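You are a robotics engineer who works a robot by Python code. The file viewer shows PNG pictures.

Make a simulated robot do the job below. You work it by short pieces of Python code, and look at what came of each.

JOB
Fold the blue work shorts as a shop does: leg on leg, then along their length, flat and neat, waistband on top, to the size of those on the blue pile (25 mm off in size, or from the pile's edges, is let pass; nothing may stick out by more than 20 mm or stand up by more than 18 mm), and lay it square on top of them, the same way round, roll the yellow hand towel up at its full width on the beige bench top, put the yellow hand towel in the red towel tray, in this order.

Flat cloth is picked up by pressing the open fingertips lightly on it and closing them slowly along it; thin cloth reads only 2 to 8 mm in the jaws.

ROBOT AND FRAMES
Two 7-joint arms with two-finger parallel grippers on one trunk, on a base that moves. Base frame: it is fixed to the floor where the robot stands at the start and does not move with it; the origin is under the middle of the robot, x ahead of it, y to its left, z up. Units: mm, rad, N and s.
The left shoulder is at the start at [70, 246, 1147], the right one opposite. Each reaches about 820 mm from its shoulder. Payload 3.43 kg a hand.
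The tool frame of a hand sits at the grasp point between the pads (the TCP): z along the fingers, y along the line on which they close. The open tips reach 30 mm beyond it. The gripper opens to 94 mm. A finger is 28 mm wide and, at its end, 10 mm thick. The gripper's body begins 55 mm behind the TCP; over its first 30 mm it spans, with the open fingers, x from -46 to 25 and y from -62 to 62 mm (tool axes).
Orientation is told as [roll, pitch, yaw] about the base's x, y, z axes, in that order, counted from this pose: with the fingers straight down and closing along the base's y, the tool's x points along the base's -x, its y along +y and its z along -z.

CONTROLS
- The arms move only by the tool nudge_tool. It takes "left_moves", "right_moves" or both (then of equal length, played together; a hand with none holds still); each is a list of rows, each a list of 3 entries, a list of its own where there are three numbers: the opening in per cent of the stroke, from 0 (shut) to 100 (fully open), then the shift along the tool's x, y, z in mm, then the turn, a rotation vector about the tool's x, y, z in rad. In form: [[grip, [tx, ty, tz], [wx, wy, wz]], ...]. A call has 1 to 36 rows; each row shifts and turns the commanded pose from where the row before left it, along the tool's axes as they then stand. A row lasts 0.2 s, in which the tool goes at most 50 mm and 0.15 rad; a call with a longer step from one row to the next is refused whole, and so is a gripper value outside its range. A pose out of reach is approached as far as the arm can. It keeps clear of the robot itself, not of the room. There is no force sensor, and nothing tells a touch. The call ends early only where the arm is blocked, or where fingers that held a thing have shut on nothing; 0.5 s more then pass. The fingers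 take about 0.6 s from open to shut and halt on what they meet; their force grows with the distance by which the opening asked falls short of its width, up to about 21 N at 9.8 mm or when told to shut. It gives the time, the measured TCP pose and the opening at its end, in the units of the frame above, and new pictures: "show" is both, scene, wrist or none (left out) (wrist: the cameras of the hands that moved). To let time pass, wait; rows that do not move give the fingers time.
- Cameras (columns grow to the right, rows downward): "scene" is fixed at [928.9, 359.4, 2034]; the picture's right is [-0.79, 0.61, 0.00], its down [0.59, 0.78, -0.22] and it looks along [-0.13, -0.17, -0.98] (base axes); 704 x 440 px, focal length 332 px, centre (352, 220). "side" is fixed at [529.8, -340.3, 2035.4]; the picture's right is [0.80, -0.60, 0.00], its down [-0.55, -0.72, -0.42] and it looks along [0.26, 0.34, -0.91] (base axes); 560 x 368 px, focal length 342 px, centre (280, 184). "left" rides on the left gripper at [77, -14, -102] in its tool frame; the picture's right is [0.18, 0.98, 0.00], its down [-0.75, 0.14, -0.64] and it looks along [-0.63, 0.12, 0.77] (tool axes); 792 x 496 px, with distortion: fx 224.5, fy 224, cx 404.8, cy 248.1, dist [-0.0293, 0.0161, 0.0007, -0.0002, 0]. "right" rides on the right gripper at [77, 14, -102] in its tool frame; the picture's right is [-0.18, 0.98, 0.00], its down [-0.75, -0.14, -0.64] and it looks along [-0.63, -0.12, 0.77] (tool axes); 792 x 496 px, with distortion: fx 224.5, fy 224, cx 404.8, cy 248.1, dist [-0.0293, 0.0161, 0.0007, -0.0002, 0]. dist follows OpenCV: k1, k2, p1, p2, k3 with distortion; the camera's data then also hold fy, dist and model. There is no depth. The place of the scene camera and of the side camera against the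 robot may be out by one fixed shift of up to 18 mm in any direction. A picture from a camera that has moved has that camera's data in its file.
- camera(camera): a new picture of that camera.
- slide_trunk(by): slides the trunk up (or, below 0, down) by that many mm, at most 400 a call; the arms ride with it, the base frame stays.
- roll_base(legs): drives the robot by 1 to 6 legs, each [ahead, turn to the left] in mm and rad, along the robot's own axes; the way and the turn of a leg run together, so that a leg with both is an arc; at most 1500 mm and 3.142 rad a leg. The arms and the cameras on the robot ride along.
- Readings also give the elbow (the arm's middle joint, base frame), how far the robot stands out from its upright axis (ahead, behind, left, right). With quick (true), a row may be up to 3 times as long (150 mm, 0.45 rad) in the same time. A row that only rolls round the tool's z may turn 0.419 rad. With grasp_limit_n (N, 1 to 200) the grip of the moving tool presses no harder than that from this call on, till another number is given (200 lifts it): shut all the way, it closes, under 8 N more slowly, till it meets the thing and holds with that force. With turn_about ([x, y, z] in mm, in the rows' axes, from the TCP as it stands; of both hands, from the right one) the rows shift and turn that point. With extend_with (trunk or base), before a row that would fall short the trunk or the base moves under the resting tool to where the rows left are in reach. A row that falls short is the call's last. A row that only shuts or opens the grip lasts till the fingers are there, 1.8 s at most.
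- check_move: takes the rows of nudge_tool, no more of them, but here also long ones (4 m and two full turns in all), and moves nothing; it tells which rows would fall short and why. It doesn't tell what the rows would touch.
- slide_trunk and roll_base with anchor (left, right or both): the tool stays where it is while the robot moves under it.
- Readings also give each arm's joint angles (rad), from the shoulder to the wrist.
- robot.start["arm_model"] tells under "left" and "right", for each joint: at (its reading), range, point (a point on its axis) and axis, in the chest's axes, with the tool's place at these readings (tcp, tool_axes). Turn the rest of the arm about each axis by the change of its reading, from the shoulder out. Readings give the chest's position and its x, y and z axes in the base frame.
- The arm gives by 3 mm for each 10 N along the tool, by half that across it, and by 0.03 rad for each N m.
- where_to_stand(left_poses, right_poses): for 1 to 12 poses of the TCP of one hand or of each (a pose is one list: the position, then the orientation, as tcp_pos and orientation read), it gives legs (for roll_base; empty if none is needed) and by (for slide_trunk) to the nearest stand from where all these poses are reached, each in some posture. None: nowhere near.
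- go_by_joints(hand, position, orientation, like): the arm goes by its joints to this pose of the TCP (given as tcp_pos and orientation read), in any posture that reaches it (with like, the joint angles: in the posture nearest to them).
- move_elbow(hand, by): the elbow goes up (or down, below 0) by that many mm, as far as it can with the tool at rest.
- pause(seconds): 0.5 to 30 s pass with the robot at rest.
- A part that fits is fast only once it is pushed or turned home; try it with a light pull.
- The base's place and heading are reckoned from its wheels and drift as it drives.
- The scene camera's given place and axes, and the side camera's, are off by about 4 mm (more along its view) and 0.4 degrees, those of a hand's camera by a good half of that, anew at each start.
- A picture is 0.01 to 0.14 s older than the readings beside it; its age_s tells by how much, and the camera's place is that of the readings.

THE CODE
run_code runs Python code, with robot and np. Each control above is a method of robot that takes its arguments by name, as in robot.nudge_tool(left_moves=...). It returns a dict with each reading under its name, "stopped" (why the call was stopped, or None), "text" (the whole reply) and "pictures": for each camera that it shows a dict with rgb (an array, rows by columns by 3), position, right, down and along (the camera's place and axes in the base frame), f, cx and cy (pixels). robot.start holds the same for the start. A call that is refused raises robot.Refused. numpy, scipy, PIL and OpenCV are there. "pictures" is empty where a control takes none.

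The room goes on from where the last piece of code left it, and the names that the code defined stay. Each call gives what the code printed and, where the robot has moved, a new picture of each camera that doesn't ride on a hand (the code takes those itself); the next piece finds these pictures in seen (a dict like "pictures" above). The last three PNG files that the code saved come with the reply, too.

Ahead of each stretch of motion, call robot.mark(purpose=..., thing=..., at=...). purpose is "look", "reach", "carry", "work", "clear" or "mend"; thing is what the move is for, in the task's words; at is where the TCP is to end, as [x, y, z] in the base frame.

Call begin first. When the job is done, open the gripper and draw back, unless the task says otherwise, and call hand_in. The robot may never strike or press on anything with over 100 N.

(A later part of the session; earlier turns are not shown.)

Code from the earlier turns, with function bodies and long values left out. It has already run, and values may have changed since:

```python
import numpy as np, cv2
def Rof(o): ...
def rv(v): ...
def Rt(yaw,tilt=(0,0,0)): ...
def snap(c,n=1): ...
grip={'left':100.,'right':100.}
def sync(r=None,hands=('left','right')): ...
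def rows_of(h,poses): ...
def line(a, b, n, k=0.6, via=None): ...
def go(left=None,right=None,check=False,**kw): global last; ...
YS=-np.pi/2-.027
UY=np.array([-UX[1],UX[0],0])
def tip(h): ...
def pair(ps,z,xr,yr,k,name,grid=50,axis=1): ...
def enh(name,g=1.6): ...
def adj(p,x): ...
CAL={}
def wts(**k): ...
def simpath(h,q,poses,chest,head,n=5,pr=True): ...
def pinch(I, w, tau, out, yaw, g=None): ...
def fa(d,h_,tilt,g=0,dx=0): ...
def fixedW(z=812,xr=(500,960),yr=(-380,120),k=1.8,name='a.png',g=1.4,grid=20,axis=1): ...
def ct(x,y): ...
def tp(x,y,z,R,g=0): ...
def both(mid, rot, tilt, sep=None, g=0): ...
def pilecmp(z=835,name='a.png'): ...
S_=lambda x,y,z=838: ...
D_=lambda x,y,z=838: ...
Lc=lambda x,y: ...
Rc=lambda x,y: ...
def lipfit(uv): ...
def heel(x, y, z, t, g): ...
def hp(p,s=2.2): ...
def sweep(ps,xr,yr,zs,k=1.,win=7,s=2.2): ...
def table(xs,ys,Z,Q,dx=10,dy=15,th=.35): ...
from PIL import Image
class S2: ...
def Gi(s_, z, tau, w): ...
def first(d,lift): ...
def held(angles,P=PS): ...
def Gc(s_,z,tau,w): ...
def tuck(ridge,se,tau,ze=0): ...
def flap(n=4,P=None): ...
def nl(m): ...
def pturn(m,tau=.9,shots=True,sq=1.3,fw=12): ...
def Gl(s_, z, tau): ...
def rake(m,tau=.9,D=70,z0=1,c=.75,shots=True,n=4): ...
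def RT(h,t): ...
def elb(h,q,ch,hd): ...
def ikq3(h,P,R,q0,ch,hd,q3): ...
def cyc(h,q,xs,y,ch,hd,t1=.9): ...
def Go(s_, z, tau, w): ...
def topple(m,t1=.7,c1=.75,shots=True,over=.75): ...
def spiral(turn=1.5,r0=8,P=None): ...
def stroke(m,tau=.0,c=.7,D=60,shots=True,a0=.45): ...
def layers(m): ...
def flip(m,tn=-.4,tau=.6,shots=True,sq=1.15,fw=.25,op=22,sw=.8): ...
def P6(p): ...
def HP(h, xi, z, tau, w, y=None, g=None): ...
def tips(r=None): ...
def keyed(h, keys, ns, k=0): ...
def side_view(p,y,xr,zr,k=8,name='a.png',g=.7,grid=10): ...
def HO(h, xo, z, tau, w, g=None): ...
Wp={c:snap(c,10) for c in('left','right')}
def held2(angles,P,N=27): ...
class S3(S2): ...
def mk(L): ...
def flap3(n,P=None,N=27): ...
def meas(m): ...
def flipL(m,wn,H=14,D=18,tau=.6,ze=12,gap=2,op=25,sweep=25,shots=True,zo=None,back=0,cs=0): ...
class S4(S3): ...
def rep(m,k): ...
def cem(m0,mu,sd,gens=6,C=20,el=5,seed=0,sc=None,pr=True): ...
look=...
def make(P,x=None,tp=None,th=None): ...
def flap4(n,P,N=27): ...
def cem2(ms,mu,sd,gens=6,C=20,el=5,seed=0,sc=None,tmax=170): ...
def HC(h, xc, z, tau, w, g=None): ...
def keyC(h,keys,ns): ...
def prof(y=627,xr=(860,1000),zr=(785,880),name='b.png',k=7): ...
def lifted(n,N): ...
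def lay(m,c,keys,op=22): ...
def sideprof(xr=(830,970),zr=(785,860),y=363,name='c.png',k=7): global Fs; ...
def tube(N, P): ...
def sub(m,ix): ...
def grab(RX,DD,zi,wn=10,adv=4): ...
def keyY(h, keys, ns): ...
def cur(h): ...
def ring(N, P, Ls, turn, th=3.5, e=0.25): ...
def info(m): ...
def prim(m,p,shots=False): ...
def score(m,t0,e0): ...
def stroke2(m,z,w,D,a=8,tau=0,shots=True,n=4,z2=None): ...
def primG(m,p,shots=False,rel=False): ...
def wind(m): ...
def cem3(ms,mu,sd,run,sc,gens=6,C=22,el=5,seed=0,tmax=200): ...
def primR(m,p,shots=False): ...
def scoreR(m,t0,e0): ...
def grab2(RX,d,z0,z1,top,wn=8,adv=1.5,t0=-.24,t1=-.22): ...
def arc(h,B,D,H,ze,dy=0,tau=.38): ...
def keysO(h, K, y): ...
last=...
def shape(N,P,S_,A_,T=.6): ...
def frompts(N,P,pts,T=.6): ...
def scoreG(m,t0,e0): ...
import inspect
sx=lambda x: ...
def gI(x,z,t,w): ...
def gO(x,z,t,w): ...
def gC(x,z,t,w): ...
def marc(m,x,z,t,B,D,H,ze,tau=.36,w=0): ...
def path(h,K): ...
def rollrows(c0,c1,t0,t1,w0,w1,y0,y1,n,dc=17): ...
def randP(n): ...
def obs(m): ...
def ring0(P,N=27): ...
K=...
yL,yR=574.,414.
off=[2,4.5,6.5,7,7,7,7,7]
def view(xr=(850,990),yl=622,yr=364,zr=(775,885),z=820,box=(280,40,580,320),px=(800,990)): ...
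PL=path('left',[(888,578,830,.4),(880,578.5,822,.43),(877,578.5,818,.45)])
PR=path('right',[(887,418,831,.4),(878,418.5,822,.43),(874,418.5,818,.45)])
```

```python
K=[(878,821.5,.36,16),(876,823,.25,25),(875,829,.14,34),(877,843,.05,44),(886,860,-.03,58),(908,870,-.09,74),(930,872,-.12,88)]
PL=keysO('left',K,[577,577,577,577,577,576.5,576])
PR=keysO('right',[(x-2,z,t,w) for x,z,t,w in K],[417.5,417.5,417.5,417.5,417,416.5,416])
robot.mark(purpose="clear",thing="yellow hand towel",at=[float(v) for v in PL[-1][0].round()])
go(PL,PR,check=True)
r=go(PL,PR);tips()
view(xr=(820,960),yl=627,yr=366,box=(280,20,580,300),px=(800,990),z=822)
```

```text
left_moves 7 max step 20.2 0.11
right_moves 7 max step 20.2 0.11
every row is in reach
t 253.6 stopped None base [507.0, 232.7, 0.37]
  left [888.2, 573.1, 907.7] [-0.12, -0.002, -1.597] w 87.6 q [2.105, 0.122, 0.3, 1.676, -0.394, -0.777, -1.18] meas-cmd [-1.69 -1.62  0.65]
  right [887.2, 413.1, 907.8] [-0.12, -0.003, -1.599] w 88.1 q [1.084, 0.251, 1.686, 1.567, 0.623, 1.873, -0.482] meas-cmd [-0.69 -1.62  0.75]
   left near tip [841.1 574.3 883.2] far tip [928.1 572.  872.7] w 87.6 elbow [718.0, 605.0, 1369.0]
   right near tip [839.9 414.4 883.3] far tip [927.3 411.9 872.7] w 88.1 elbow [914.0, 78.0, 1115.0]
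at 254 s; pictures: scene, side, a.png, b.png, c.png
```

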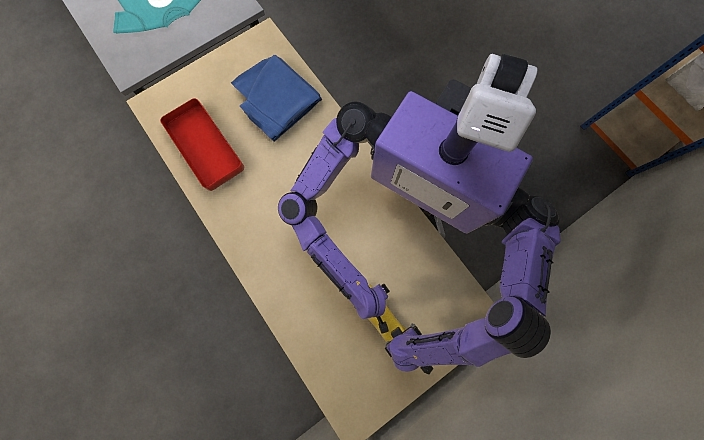

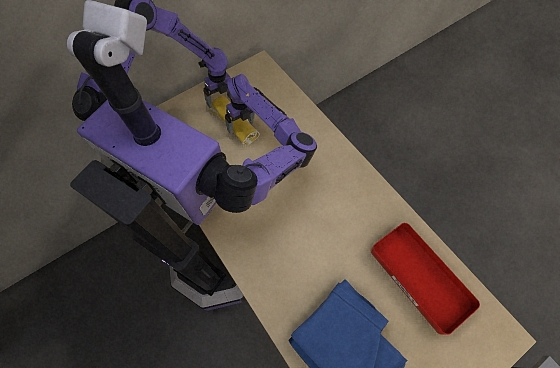

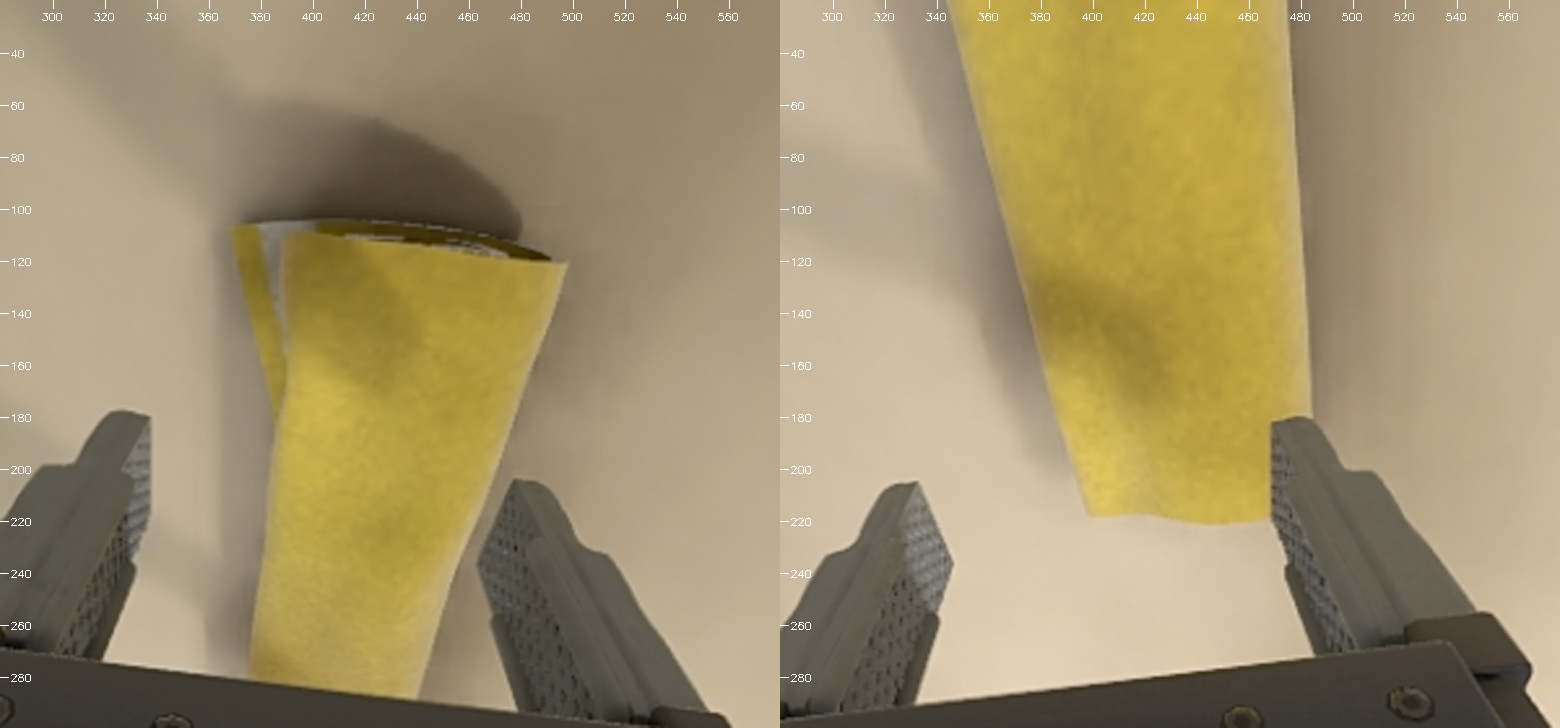

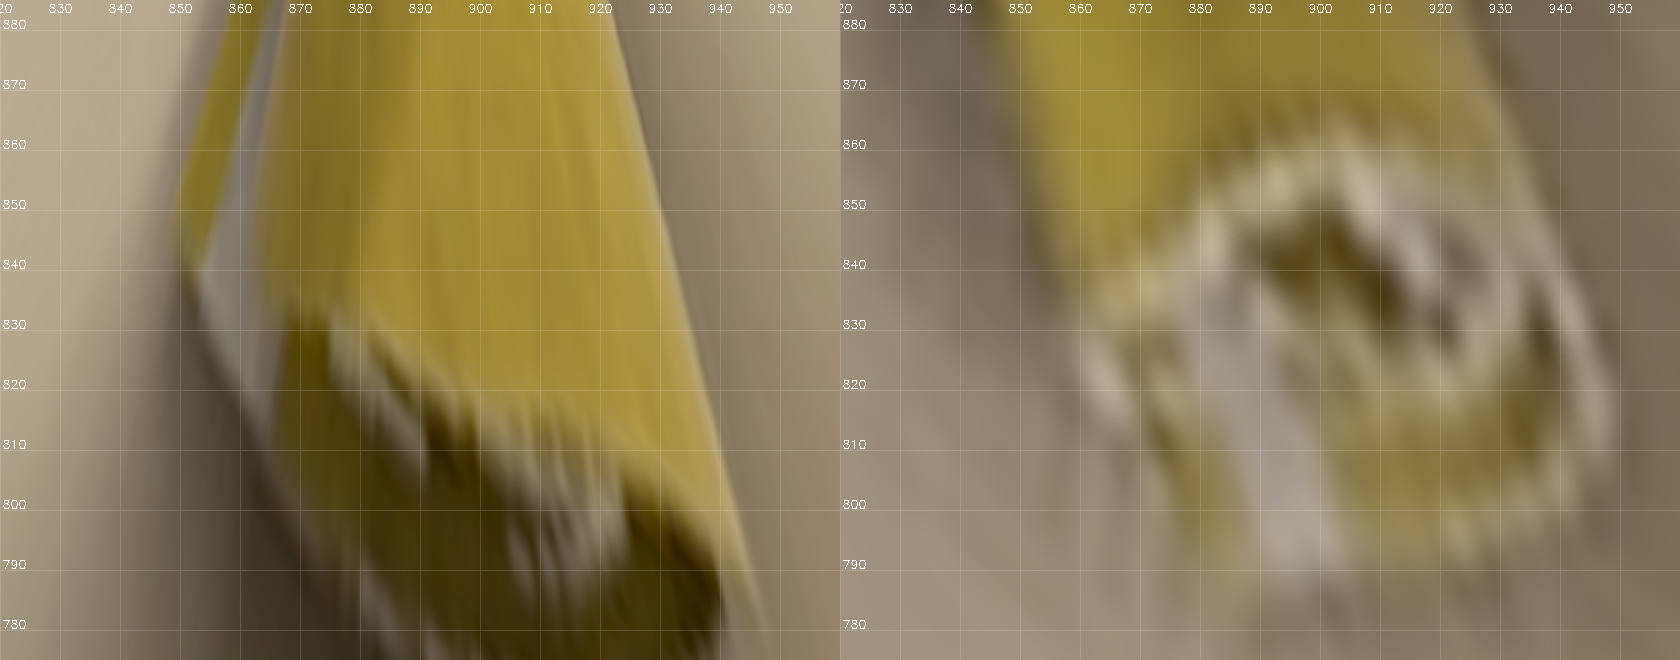

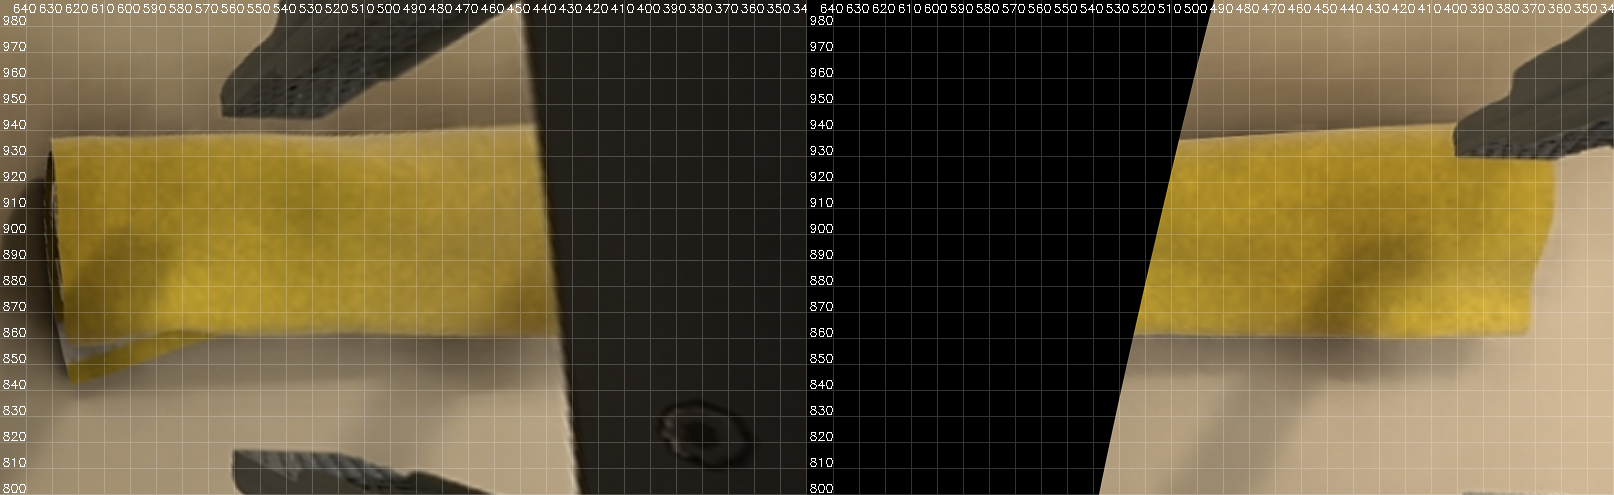

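```python
Wp={c:snap(c,16) for c in('left','right')}
xs,ys,Z,Q=sweep([Wp['left'],Wp['right']],(850,950),(445,520),np.arange(800,872,1.),k=1.,win=6,s=2.2)
table(xs,ys,Z,Q,dx=6,dy=10,th=.3)
F={c:adj(snap(c,12),CAL[c]) for c in('scene','side')}
pair([F['scene'],F['side']],825,(800,1000),(320,680),2.3,'a.png',grid=20,axis=1);enh('a.png',1.2)
for h in Wp: print(h,np.round(Wp[h]['position'],1))
```

```text
515  505  495  485  475  465  455
 947    .    .  846  841  834    .    .
 941    .  847  846  842  837  830    .
 935    .  841  842  841  837  830    .
 929    .  841  841  840  836    .    .
 923    .    .  839    .    .    .    .
 917    .    .    .    .    .    .    .
 911    .    .    .    .    .    .    .
 905    .    .    .    .    .    .    .
 899    .    .    .    .    .    .    .
 893    .    .    .    .    .    .    .
 887    .    .    .    .    .    .  819
 881    .    .    .    .    .    .  819
 875    .  828  827  828    .    .  820
 869  826  826  826  826  825  825  822
 863  826  825  825  825  825  824  822
 857  825  824  825  823  823  824  821
 851  824  823  823  823  820  821  821
left [ 888.1  651.4 1011. ]
right [ 916.   488.7 1006.6]
at 254 s; pictures: a.png
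```

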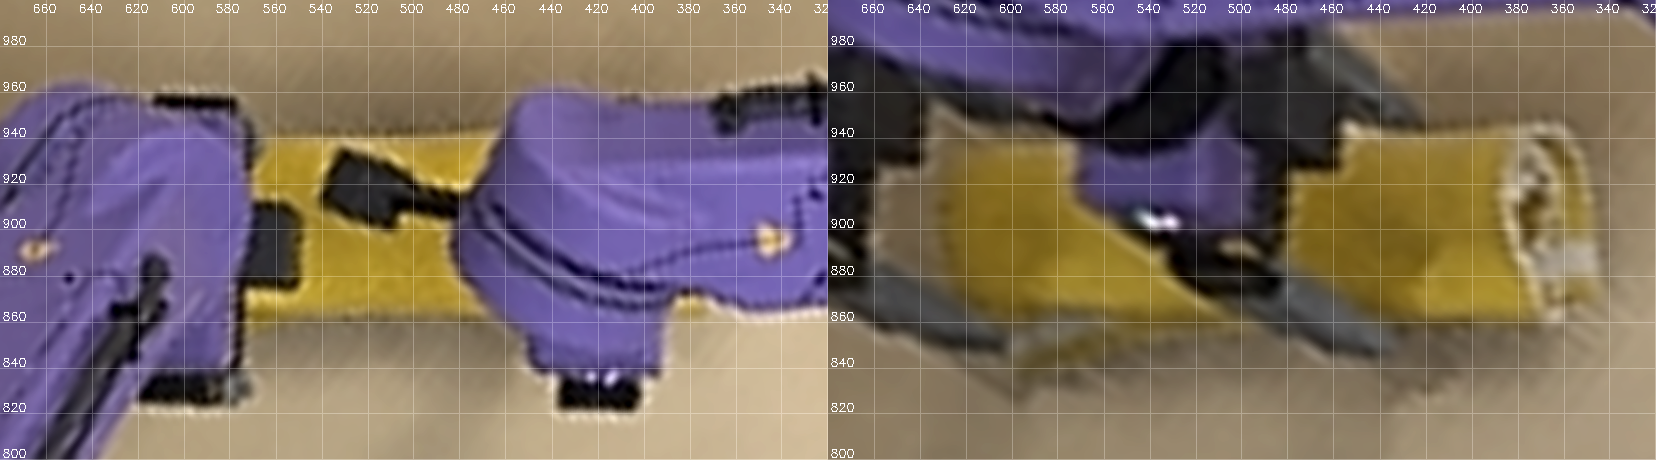

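```python
yL,yR=577.,424.
def HCy(h,xc,z,t,w,y): return tp(xc,y,z,Rt(YS,-t*UY),min(100,w/.94))
KL=[(896,866,-.09,93),(900,846,-.06,94),(900,824,-.04,94),(900,809,-.04,94),(900,808.5,-.04,80),(900,808.5,-.04,65),(900,808.5,-.04,51),(900,808.5,-.04,39),(900,808.5,-.04,30)]
PL=[HCy('left',*k,yL) for k in KL];PR=[HCy('right',k[0]+1.5,*k[1:],y) for k,y in zip(KL,[420]+[yR]*8)]
robot.mark(purpose="work",thing="yellow hand towel",at=[float(v) for v in PL[-1][0].round()])
go(PL,PR,check=True)
r=go(PL,PR);tips()
view(xr=(830,970),yl=629,yr=366,zr=(780,900),box=(260,20,560,300),px=(800,990),z=835)
```

```text
left_moves 9 max step 22.0 0.03
right_moves 9 max step 22.0 0.03
every row is in reach
t 262.4 stopped stopped in row 9 (right hand): the held thing left the tool; the commanded pose is now the measured one base [507.0, 232.7, 0.37]
  left [899.6, 575.4, 839.1] [-0.038, 0.002, -1.599] w 30.0 q [1.922, 0.075, 0.262, 1.564, -0.494, -0.571, -1.21] meas-cmd [-1.6  -1.57  0.62]
  right [902.7, 422.2, 839.8] [-0.038, -0.005, -1.597] w 31.2 q [1.009, 0.18, 1.62, 1.395, 0.55, 1.714, -0.464] meas-cmd [ 0.   -1.77  1.32]
time_s: 262.4
left_tcp_pos: [899.6, 575.4, 839.1]
left_orientation: [-0.038, 0.002, -1.599]
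left_width: 30.0
left_joint angles: [1.922, 0.075, 0.262, 1.564, -0.494, -0.571, -1.21]
left_elbow: [740.0, 600.0, 1319.0]
right_tcp_pos: [902.7, 422.2, 839.8]
right_orientation: [-0.038, -0.005, -1.597]
right_width: 31.2
right_joint angles: [1.009, 0.18, 1.62, 1.395, 0.55, 1.714, -0.464]
right_elbow: [898.0, 93.0, 1093.0]
left joints allow a turn about the tool's z of: [2.269, -3.142]
right joints allow a turn about the tool's z of: [4.189, -2.793]
trunk travel left (down, up): [-827.0, 13.0]
robot x, y, heading: [507.0, 232.7, 0.37]
stands out: [560.0, 270.0, 320.0, 330.0]
chest position: [505.7, 230.1, 1246.5]
chest axes: [[0.9327, 0.3607, 0.0], [-0.3607, 0.9327, 0.0001], [0.0, -0.0001, 1.0]]
stopped in row 9 (right hand): the held thing left the tool; the commanded pose is now the measured one
   left near tip [883.5 575.9 809.7] far tip [913.4 575.1 808.6] w 30.0 elbow [740.0, 600.0, 1319.0]
   right near tip [886.  422.5 810.4] far tip [917.1 421.7 809.2] w 31.2 elbow [898.0, 93.0, 1093.0]
at 262 s; pictures: scene, side, a.png, b.png, c.png
```

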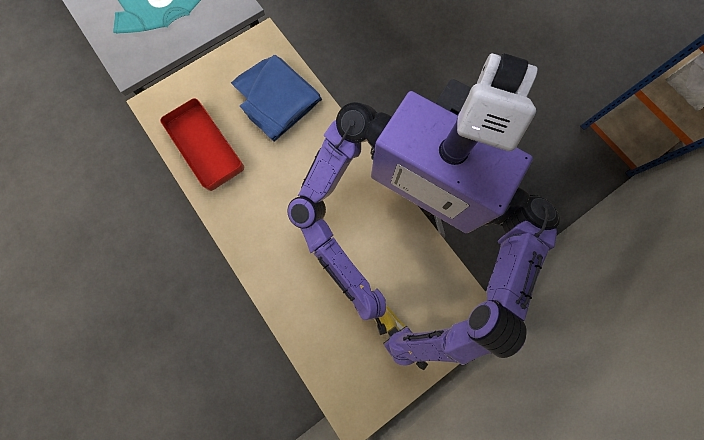

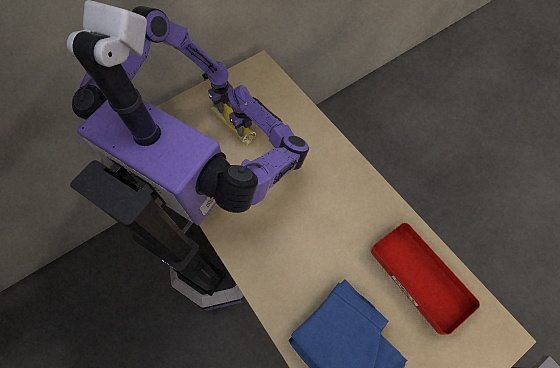

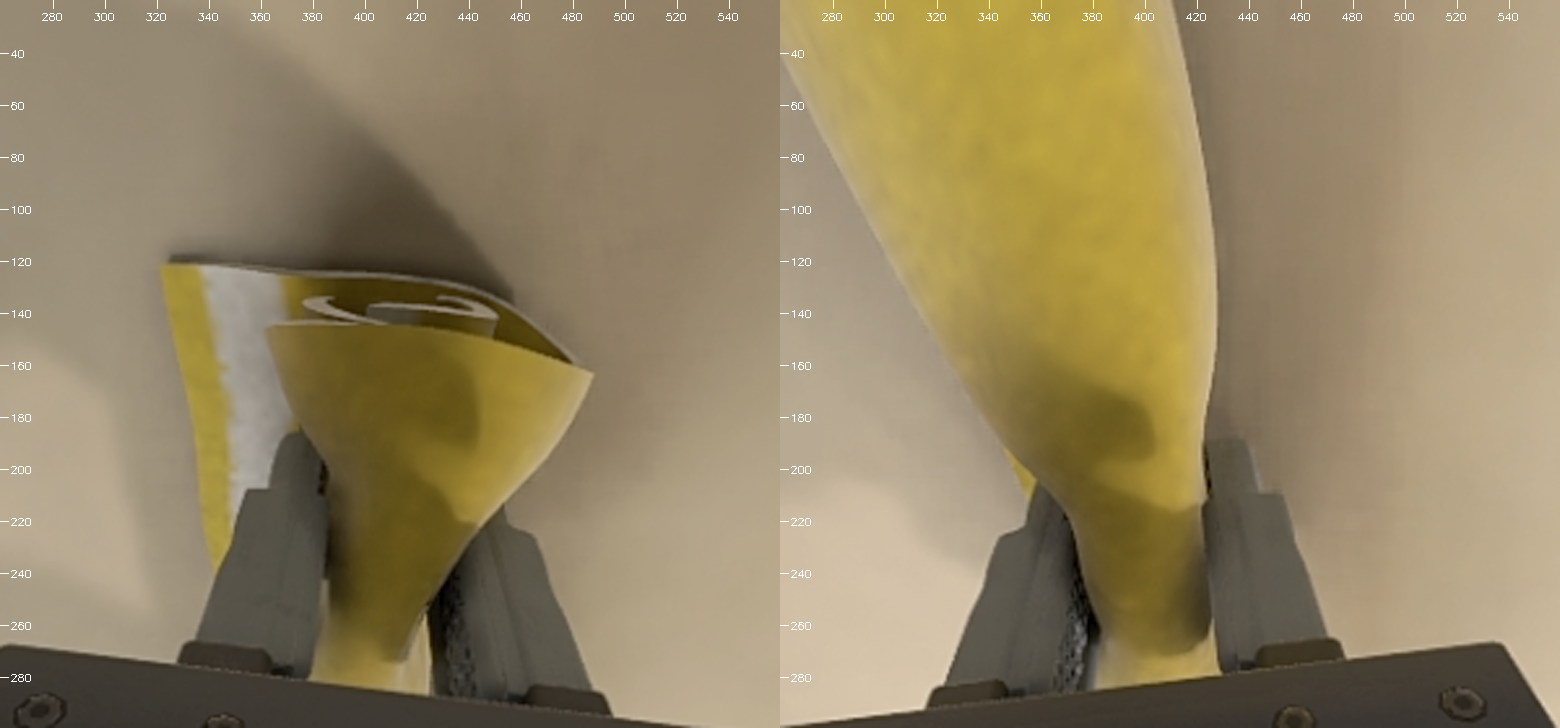

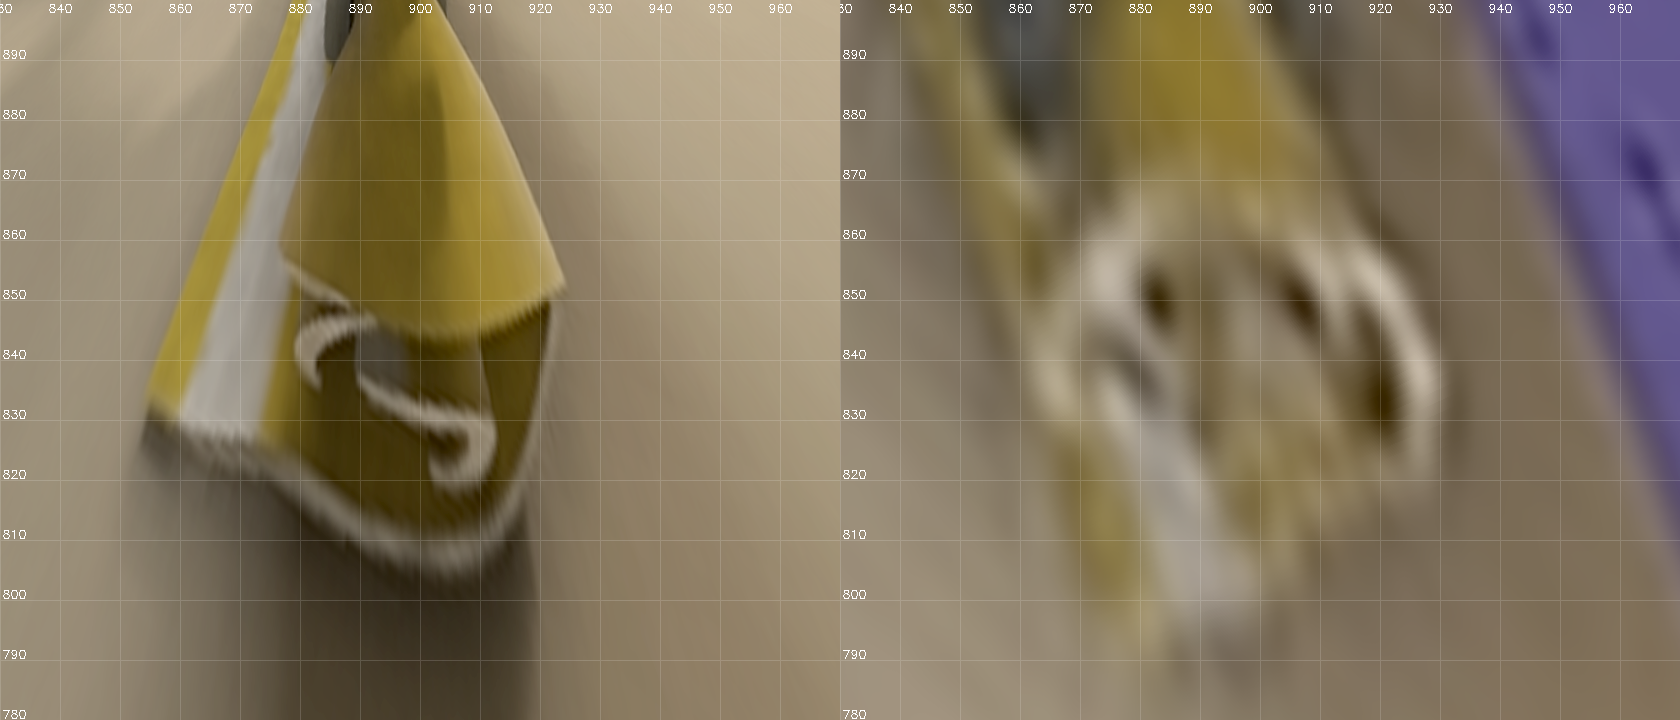

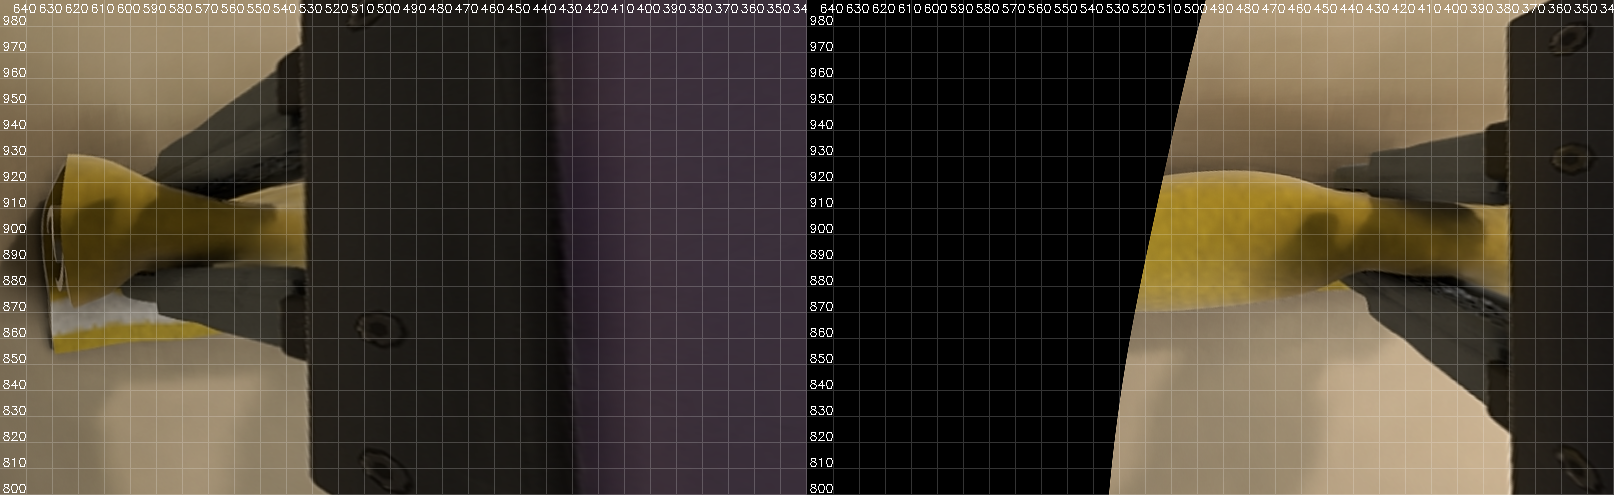

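```python
sync();grip['left']=30/.94;grip['right']=31/.94
KL=[(900,809,-.04,38),(900,809,-.04,47),(900,809.5,-.04,56),(900,810,-.04,65),(900,811,-.04,74),(900,812,-.04,83),(900,812,-.04,92)]
PL=[HCy('left',k[0]-1,*k[1:],576) for k in KL];PR=[HCy('right',k[0]+1.5,*k[1:],423) for k in KL]
robot.mark(purpose="clear",thing="yellow hand towel",at=[float(v) for v in PL[-1][0].round()])
r=go(PL,PR);tips()
view(xr=(830,970),yl=629,yr=366,zr=(780,900),box=(260,20,560,300),px=(800,990),z=826)
```

```text
t 263.9 stopped None base [507.0, 232.7, 0.37]
  left [900.1, 576.6, 842.2] [-0.04, 0.002, -1.599] w 91.7 q [1.929, 0.08, 0.264, 1.567, -0.49, -0.579, -1.211] meas-cmd [-0.1   0.63  0.22]
  right [903.0, 423.3, 842.2] [-0.044, -0.002, -1.597] w 91.9 q [1.012, 0.18, 1.623, 1.395, 0.557, 1.716, -0.466] meas-cmd [0.3  0.33 0.22]
   left near tip [853.1 578.  814.1] far tip [944.7 575.4 810.4] w 91.7 elbow [738.0, 601.0, 1321.0]
   right near tip [855.8 424.5 814.3] far tip [947.6 422.1 810.2] w 91.9 elbow [898.0, 94.0, 1094.0]
at 264 s; pictures: scene, side, a.png, b.png, c.png
```

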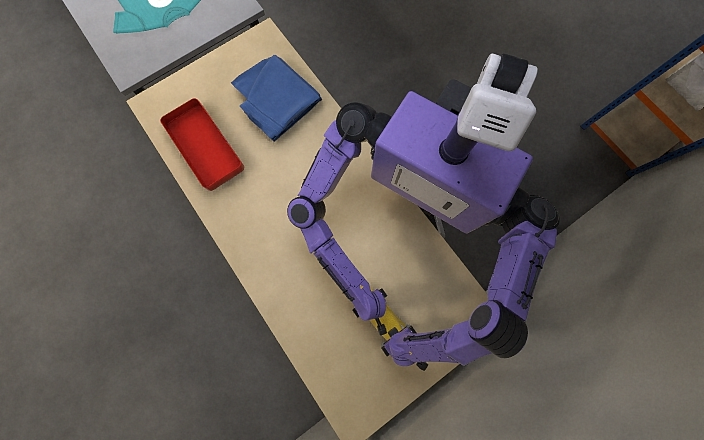

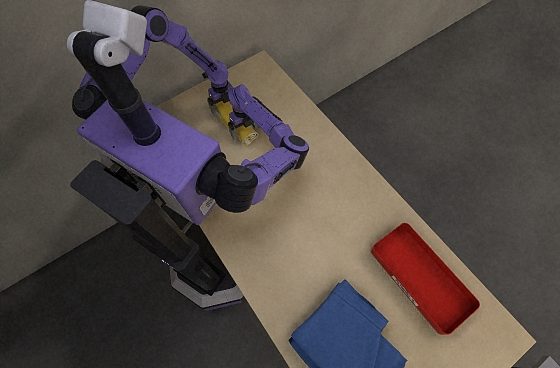

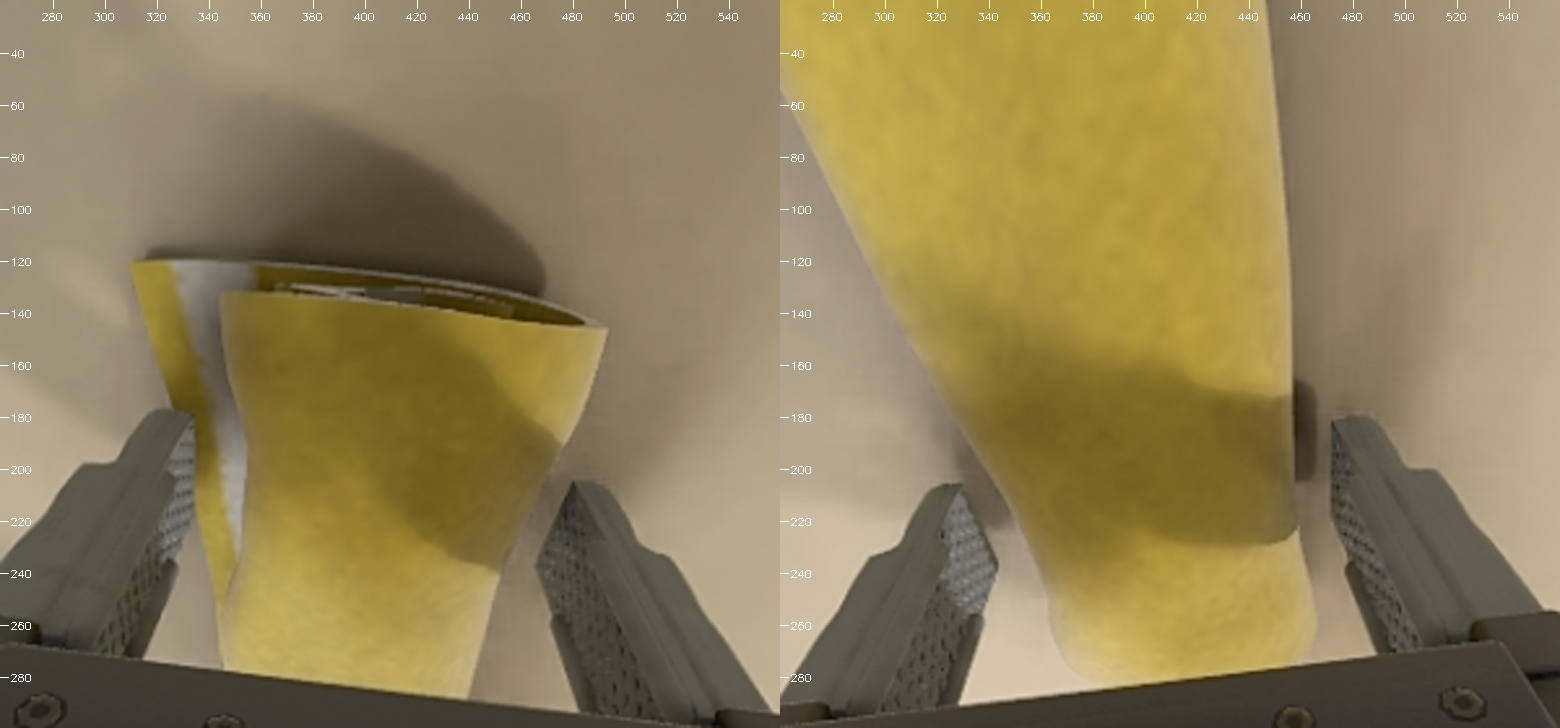

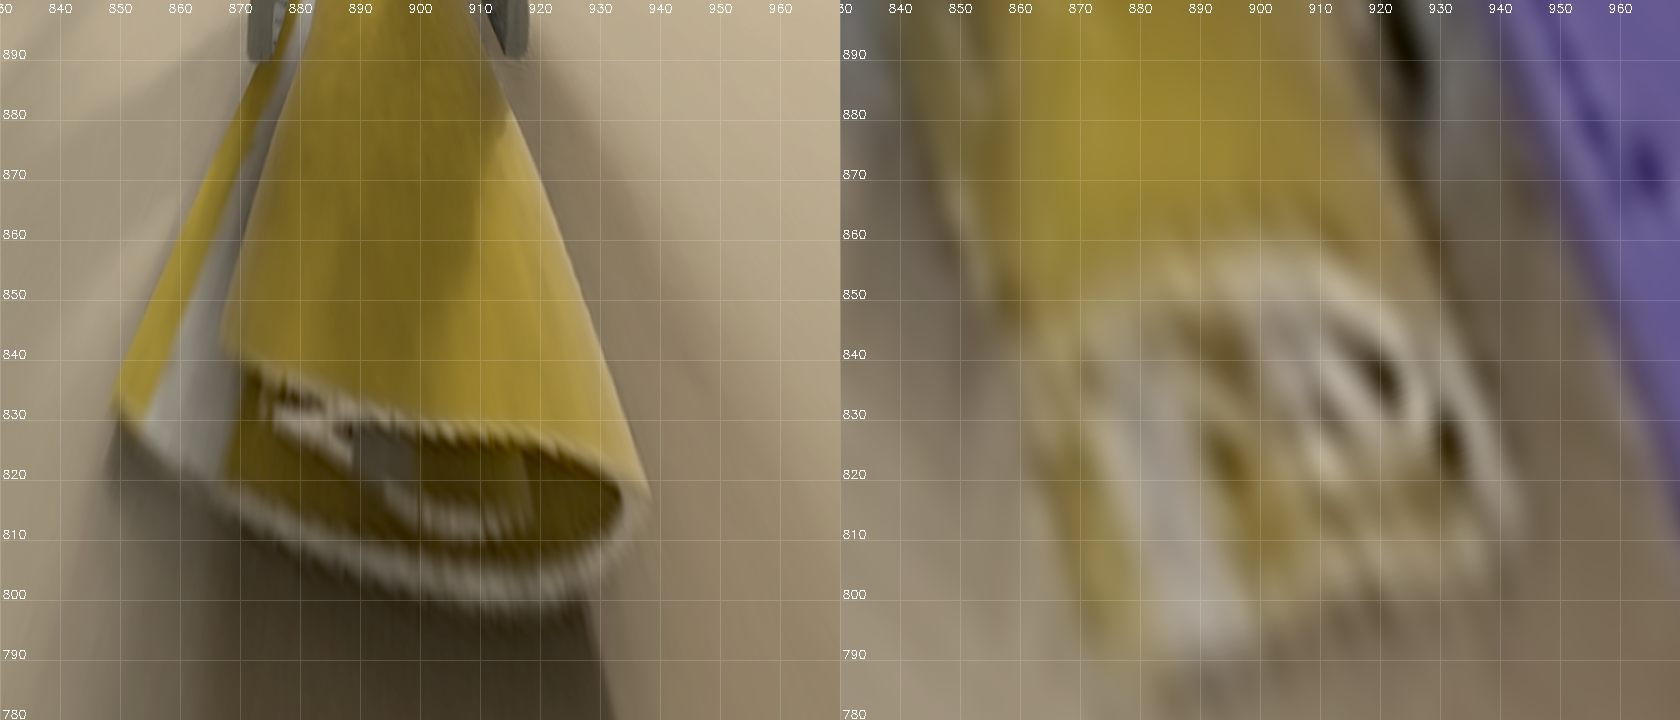

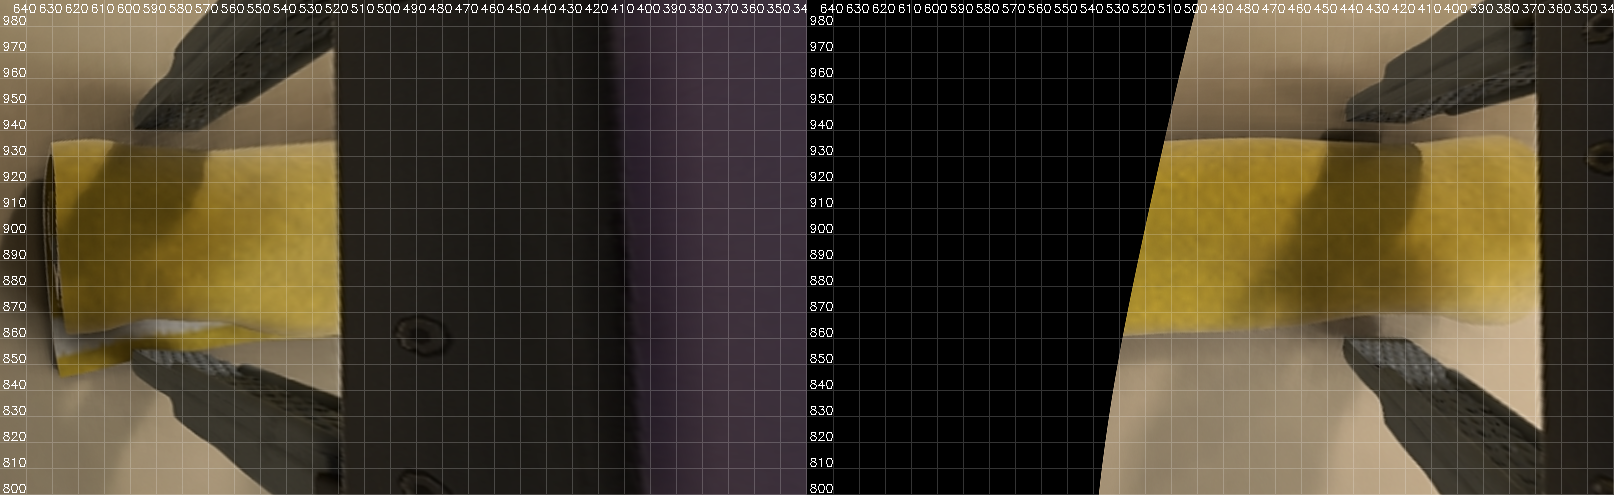

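```python
F={c:adj(snap(c,10),CAL[c]) for c in('scene','side')}
pair([F['scene'],F['side']],850,(920,1200),(-690,-230),1.8,'a.png',grid=20,axis=1);enh('a.png',1.0)
pair([F['scene'],F['side']],803,(920,1200),(-690,-230),1.8,'b.png',grid=20,axis=1);enh('b.png',1.6)
def drive(p,legs,n=12):
    x,y,h=p;out=[(x,y,h)]
    for a,t in legs:
        for i in range(n):
            x+=a/n*np.cos(h+t/n/2);y+=a/n*np.sin(h+t/n/2);h+=t/n;out.append((x,y,h))
    return np.array(out)
def posev(x,y,z,t):
    p,R,g=tp(x,y,z,Rt(YS,-t*UY),0);return p,R
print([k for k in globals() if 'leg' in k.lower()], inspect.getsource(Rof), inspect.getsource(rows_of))
r_=robot.where_to_stand(left_poses=[[1062,-381,842,0.15,0,-1.598],[1010,-381,900,0.1,0,-1.598]],right_poses=[[1058,-535,842,0.15,0,-1.598],[1006,-535,900,0.1,0,-1.598]])
print(r_['text'])
```

```text
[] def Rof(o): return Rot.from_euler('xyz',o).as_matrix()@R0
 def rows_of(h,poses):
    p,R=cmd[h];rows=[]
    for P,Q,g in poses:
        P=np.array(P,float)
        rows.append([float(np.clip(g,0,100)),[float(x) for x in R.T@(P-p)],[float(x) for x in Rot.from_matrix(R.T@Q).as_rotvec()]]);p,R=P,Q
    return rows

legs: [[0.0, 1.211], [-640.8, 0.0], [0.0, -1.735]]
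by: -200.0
at 264 s; pictures: scene, side, a.png, b.png
```

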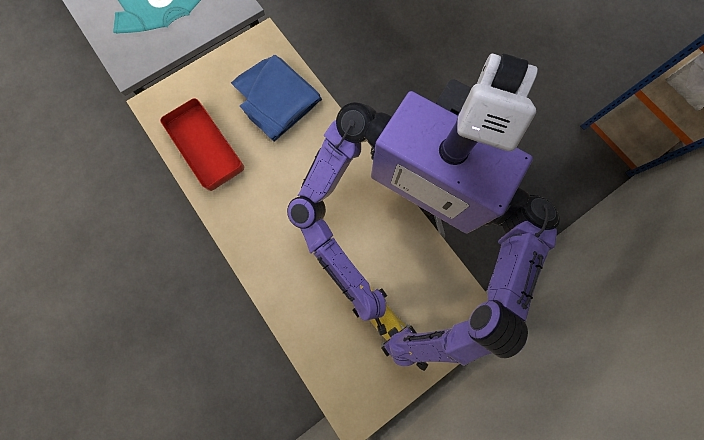

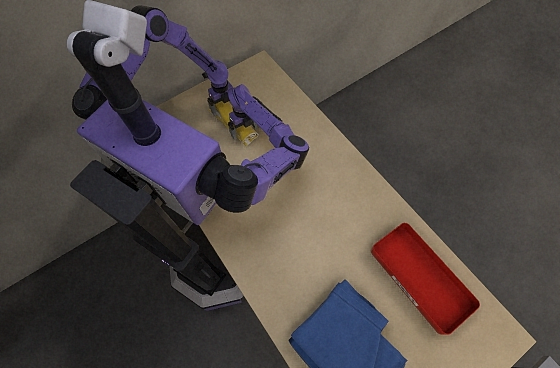

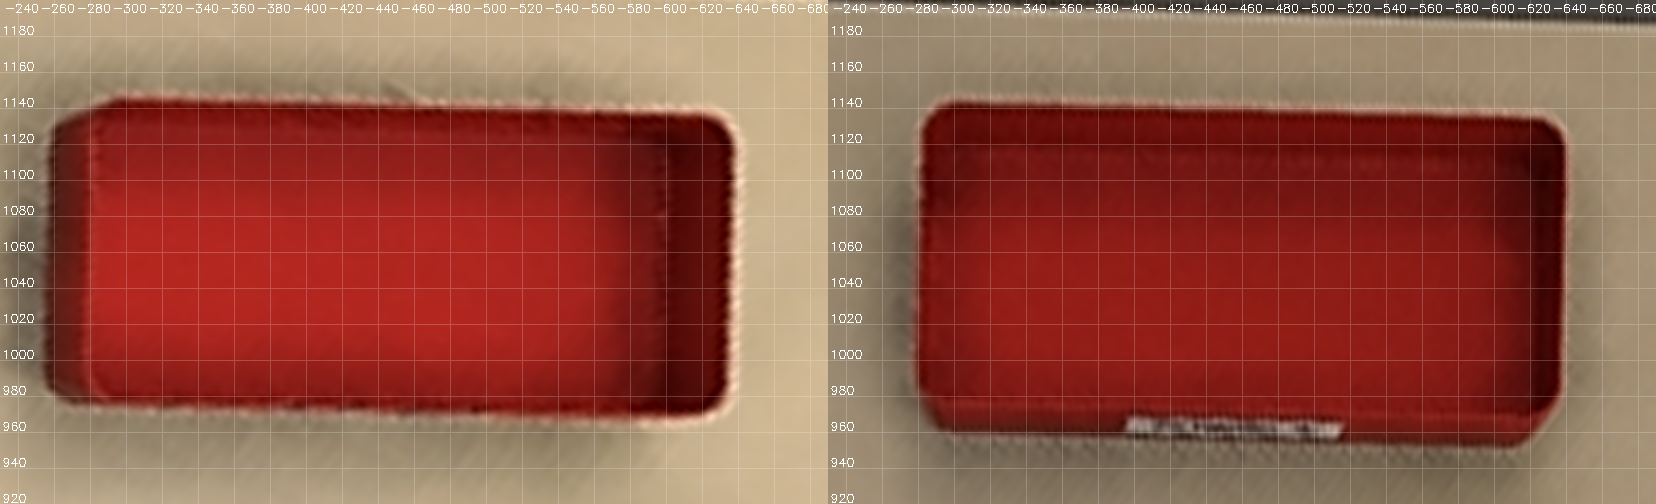

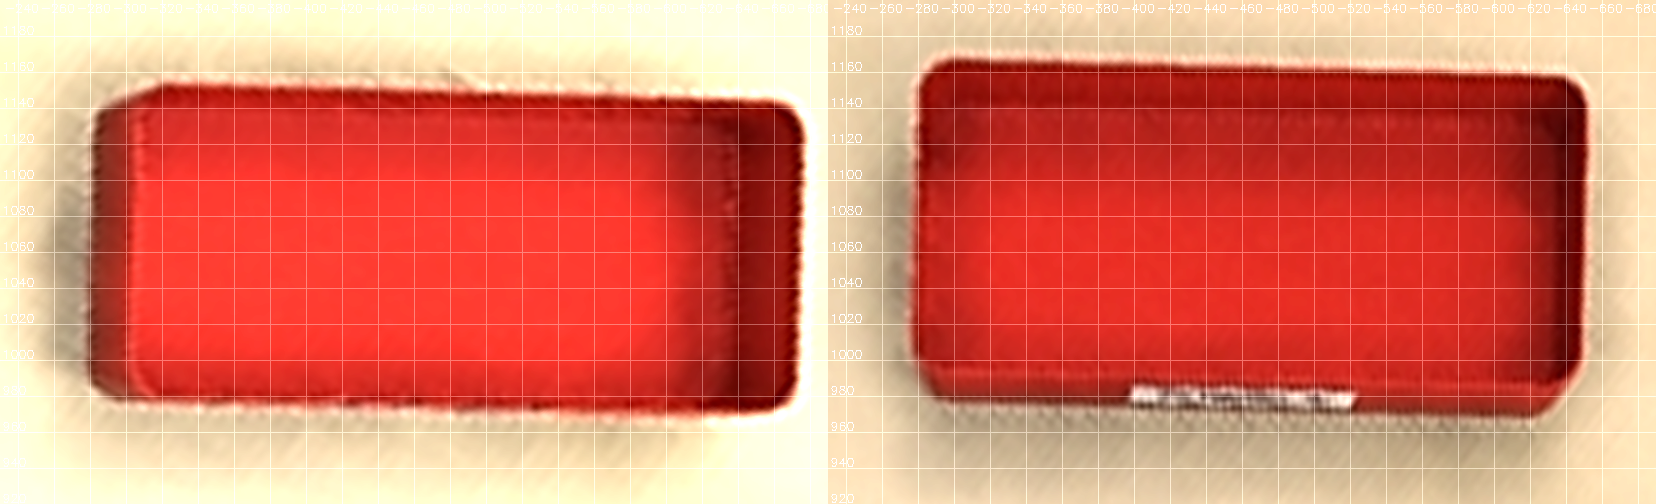

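```python
from scipy.optimize import minimize
p0=(507.,232.7,.37);tgt=np.array([452,-335,-.2])
def clear(P): return 535+.03*(P[:,1]-400)-(P[:,0]-33*np.cos(P[:,2])+150*np.abs(np.sin(P[:,2])))
def cost(v):
    L=v.reshape(3,2)*[100,1];P=drive(p0,L);e=(P[-1]-tgt)*[1,1,300];c=clear(P[8:])
    return np.abs(L[:,0]).sum()+250*np.abs(L[:,1]).sum()+(e**2).sum()*.5+(np.maximum(45-c,0)**2).sum()*.5
best=None
for v0 in([-2.3,0,2,-1.8,3.5,1.2],[-3,-.5,3,-1.2,3,1.1],[-2,-1,3,-.9,3,1.3],[-4,0,3,-1.5,4,1]):
    o=minimize(cost,np.array(v0,float),method='Powell',options=dict(maxiter=20000,xtol=1e-4,ftol=1e-7))
    o=minimize(cost,o.x,method='Nelder-Mead',options=dict(maxiter=6000))
    print(round(o.fun),(o.x.reshape(3,2)*[100,1]).round(2).tolist())
    if best is None or o.fun<best.fun:best=o
LEG=best.x.reshape(3,2)*[100,1];P=drive(p0,LEG,6);print(np.c_[P.round(2),clear(P).round()])
```

```text
1683 [[-672.66, 0.98], [0.0, -1.56], [373.42, -0.0]]
1774 [[-572.08, 0.0], [0.0, -1.45], [617.21, 0.87]]
1837 [[-245.04, -1.97], [523.61, 0.0], [225.59, 1.4]]
1683 [[-672.63, 0.98], [-0.0, -1.56], [373.34, 0.0]]
[[ 507.    232.7     0.37   -0.  ]
 [ 406.14  183.76    0.53   74.  ]
 [ 314.59  119.04    0.7   141.  ]
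 [ 234.8    40.29    0.86  197.  ]
 [ 168.9   -50.41    1.02  242.  ]
 [ 118.65 -150.62    1.19  273.  ]
 [  85.38 -257.68    1.35  291.  ]
 [  85.38 -257.68    1.09  312.  ]
 [  85.38 -257.68    0.83  341.  ]
 [  85.38 -257.68    0.57  376.  ]
 [  85.38 -257.68    0.31  415.  ]
 [  85.38 -257.68    0.05  455.  ]
 [  85.38 -257.68   -0.2   432.  ]
 [ 146.32 -270.32   -0.2   370.  ]
 [ 207.26 -282.96   -0.2   309.  ]
 [ 268.2  -295.59   -0.2   248.  ]
 [ 329.14 -308.23   -0.2   186.  ]
 [ 390.08 -320.86   -0.2   125.  ]
 [ 451.02 -333.5    -0.2    64.  ]]
at 264 s; pictures: none, as the robot has not moved
```

```python
KL=[(899,810,-.03,76),(899,808.5,-.02,60),(899,808,-.02,46),(899,808,-.02,34),(899,808,-.02,24),(899,808,-.02,22)]
PL=[HCy('left',*k,576) for k in KL];PR=[HCy('right',k[0]+2.5,*k[1:],423) for k in KL]
UPL=line(PL[-1],HCy('left',905,975,0,22,530),8,via=[PL[-1][0]+[0,0,110]]);UPR=line(PR[-1],HCy('right',907.5,975,0,22,377),8,via=[PR[-1][0]+[0,0,110]])
go(PL+UPL,PR+UPR,check=True)
ch=np.array(last['chest position'])
qL=simpath('left',np.array(last['left_joint angles']),[(p+30*R[:,2],R) for p,R,g in UPL[1::2]],ch,.369)
qR=simpath('right',np.array(last['right_joint angles']),[(p+30*R[:,2],R) for p,R,g in UPR[1::2]],ch,.369)
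B1=np.array([465,-335,-.2]);Rb=rv([0,0,B1[2]-.37]);mv=lambda P:(Rb@(P[0]-[507,232.7,0])+[B1[0],B1[1],0],Rb@P[1],P[2])
a,b=mv(UPL[-1]),mv(UPR[-1]);print(a[0],b[0])
ch1=np.array([B1[0]-1,B1[1]-2,1246.])
for h,q,s,y in(('left',qL,a,-381),('right',qR,b,-535)):
    seq=line(s,HCy(h,1008,900,.08,22,y),4,k=0)+[HCy(h,1012,858,.1,22,y),HCy(h,1062,812,.17,22,y),HCy(h,1050,900,.15,22,y)]
    simpath(h,q,[(p+30*R[:,2],R) for p,R,g in seq],ch1,B1[2])
```

```text
left_moves 14 max step 29.7 0.01
right_moves 14 max step 29.7 0.01
every row is in reach
    left [899.3  574.37 847.46] [ 2.04  0.1   0.27  1.66 -0.49 -0.58 -1.2 ] err 0.0 elbow [ 727.11  601.61 1352.17]
    left [900.65 564.5  904.75] [ 2.2   0.12  0.3   1.76 -0.44 -0.67 -1.17] err 0.0 elbow [ 705.76  598.63 1394.38]
    left [903.05 545.66 951.71] [ 2.33  0.12  0.35  1.81 -0.38 -0.75 -1.13] err 0.0 elbow [ 687.39  589.77 1424.5 ]
    left [905. 530. 975.] [ 2.38  0.1   0.39  1.83 -0.34 -0.8  -1.1 ] err 0.0 elbow [ 679.08  581.82 1437.88]
    right [901.8  421.37 847.46] [ 1.07  0.21  1.62  1.5   0.55  1.79 -0.44] err 0.0 elbow [ 909.09   88.34 1110.26]
    right [903.15 411.5  904.75] [ 1.17  0.27  1.65  1.63  0.59  1.9  -0.44] err 0.0 elbow [ 924.79   76.55 1137.76]
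    right [905.55 392.66 951.71] [ 1.25  0.34  1.69  1.74  0.63  1.99 -0.45] err 0.0 elbow [ 936.17   58.41 1161.78]
    right [907.5 377.  975. ] [ 1.29  0.4   1.71  1.81  0.65  2.03 -0.47] err 0.0 elbow [ 940.98   43.63 1174.15]
[ 960.51 -299.48 1005.  ] [ 880.05 -429.64 1005.  ]
    left [ 972.37 -319.99  956.23] [ 2.32  0.02  0.37  1.76 -0.3  -0.75 -0.98] err 0.0 elbow [ 806.01 -160.71 1424.04]
    left [ 984.25 -340.41  937.48] [ 2.26 -0.07  0.36  1.67 -0.25 -0.72 -0.87] err 0.0 elbow [ 811.29 -186.37 1407.27]
    left [ 996.13 -360.75  918.73] [ 2.19 -0.15  0.33  1.57 -0.2  -0.7  -0.74] err 0.0 elbow [ 814.63 -210.69 1387.86]
    left [1008. -381.  900.] [ 2.11 -0.23  0.3   1.45 -0.14 -0.7  -0.61] err 0.0 elbow [ 816.19 -233.28 1365.62]
    left [1012. -381.  858.] [ 2.   -0.27  0.25  1.39 -0.18 -0.62 -0.62] err 0.0 elbow [ 823.98 -243.8  1334.73]
    left [1062. -381.  812.] [ 1.77 -0.27  0.17  1.1  -0.21 -0.62 -0.64] err 0.0 elbow [ 837.06 -246.1  1272.85]
    left [1050. -381.  900.] [ 2.05 -0.23  0.26  1.33 -0.16 -0.7  -0.63] err 0.0 elbow [ 822.94 -234.71 1349.61]
    right [ 912.03 -456.11  956.23] [ 1.29  0.43  1.68  1.73  0.67  1.94 -0.67] err 0.0 elbow [ 725.48 -737.   1173.96]
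    right [ 944.02 -482.49  937.48] [ 1.29  0.44  1.65  1.62  0.69  1.85 -0.87] err 0.0 elbow [ 722.97 -740.62 1172.94]
    right [ 976.02 -508.79  918.73] [ 1.28  0.44  1.64  1.5   0.72  1.76 -1.09] err 0.0 elbow [ 722.68 -739.93 1170.64]
    right [1008. -535.  900.] [ 1.27  0.42  1.63  1.35  0.76  1.67 -1.31] err 0.0 elbow [ 724.88 -734.4  1167.11]
    right [1012. -535.  858.] [ 1.2   0.39  1.62  1.28  0.73  1.57 -1.29] err 0.0 elbow [ 722.48 -725.04 1146.27]
    right [1062. -535.  812.] [ 1.13  0.21  1.66  0.92  0.74  1.38 -1.36] err 0.0 elbow [ 735.37 -674.2  1125.45]
    right [1050. -535.  900.] [ 1.28  0.33  1.65  1.18  0.75  1.59 -1.35] err 0.0 elbow [ 736.47 -711.91 1166.11]
at 264 s; pictures: scene, side
```

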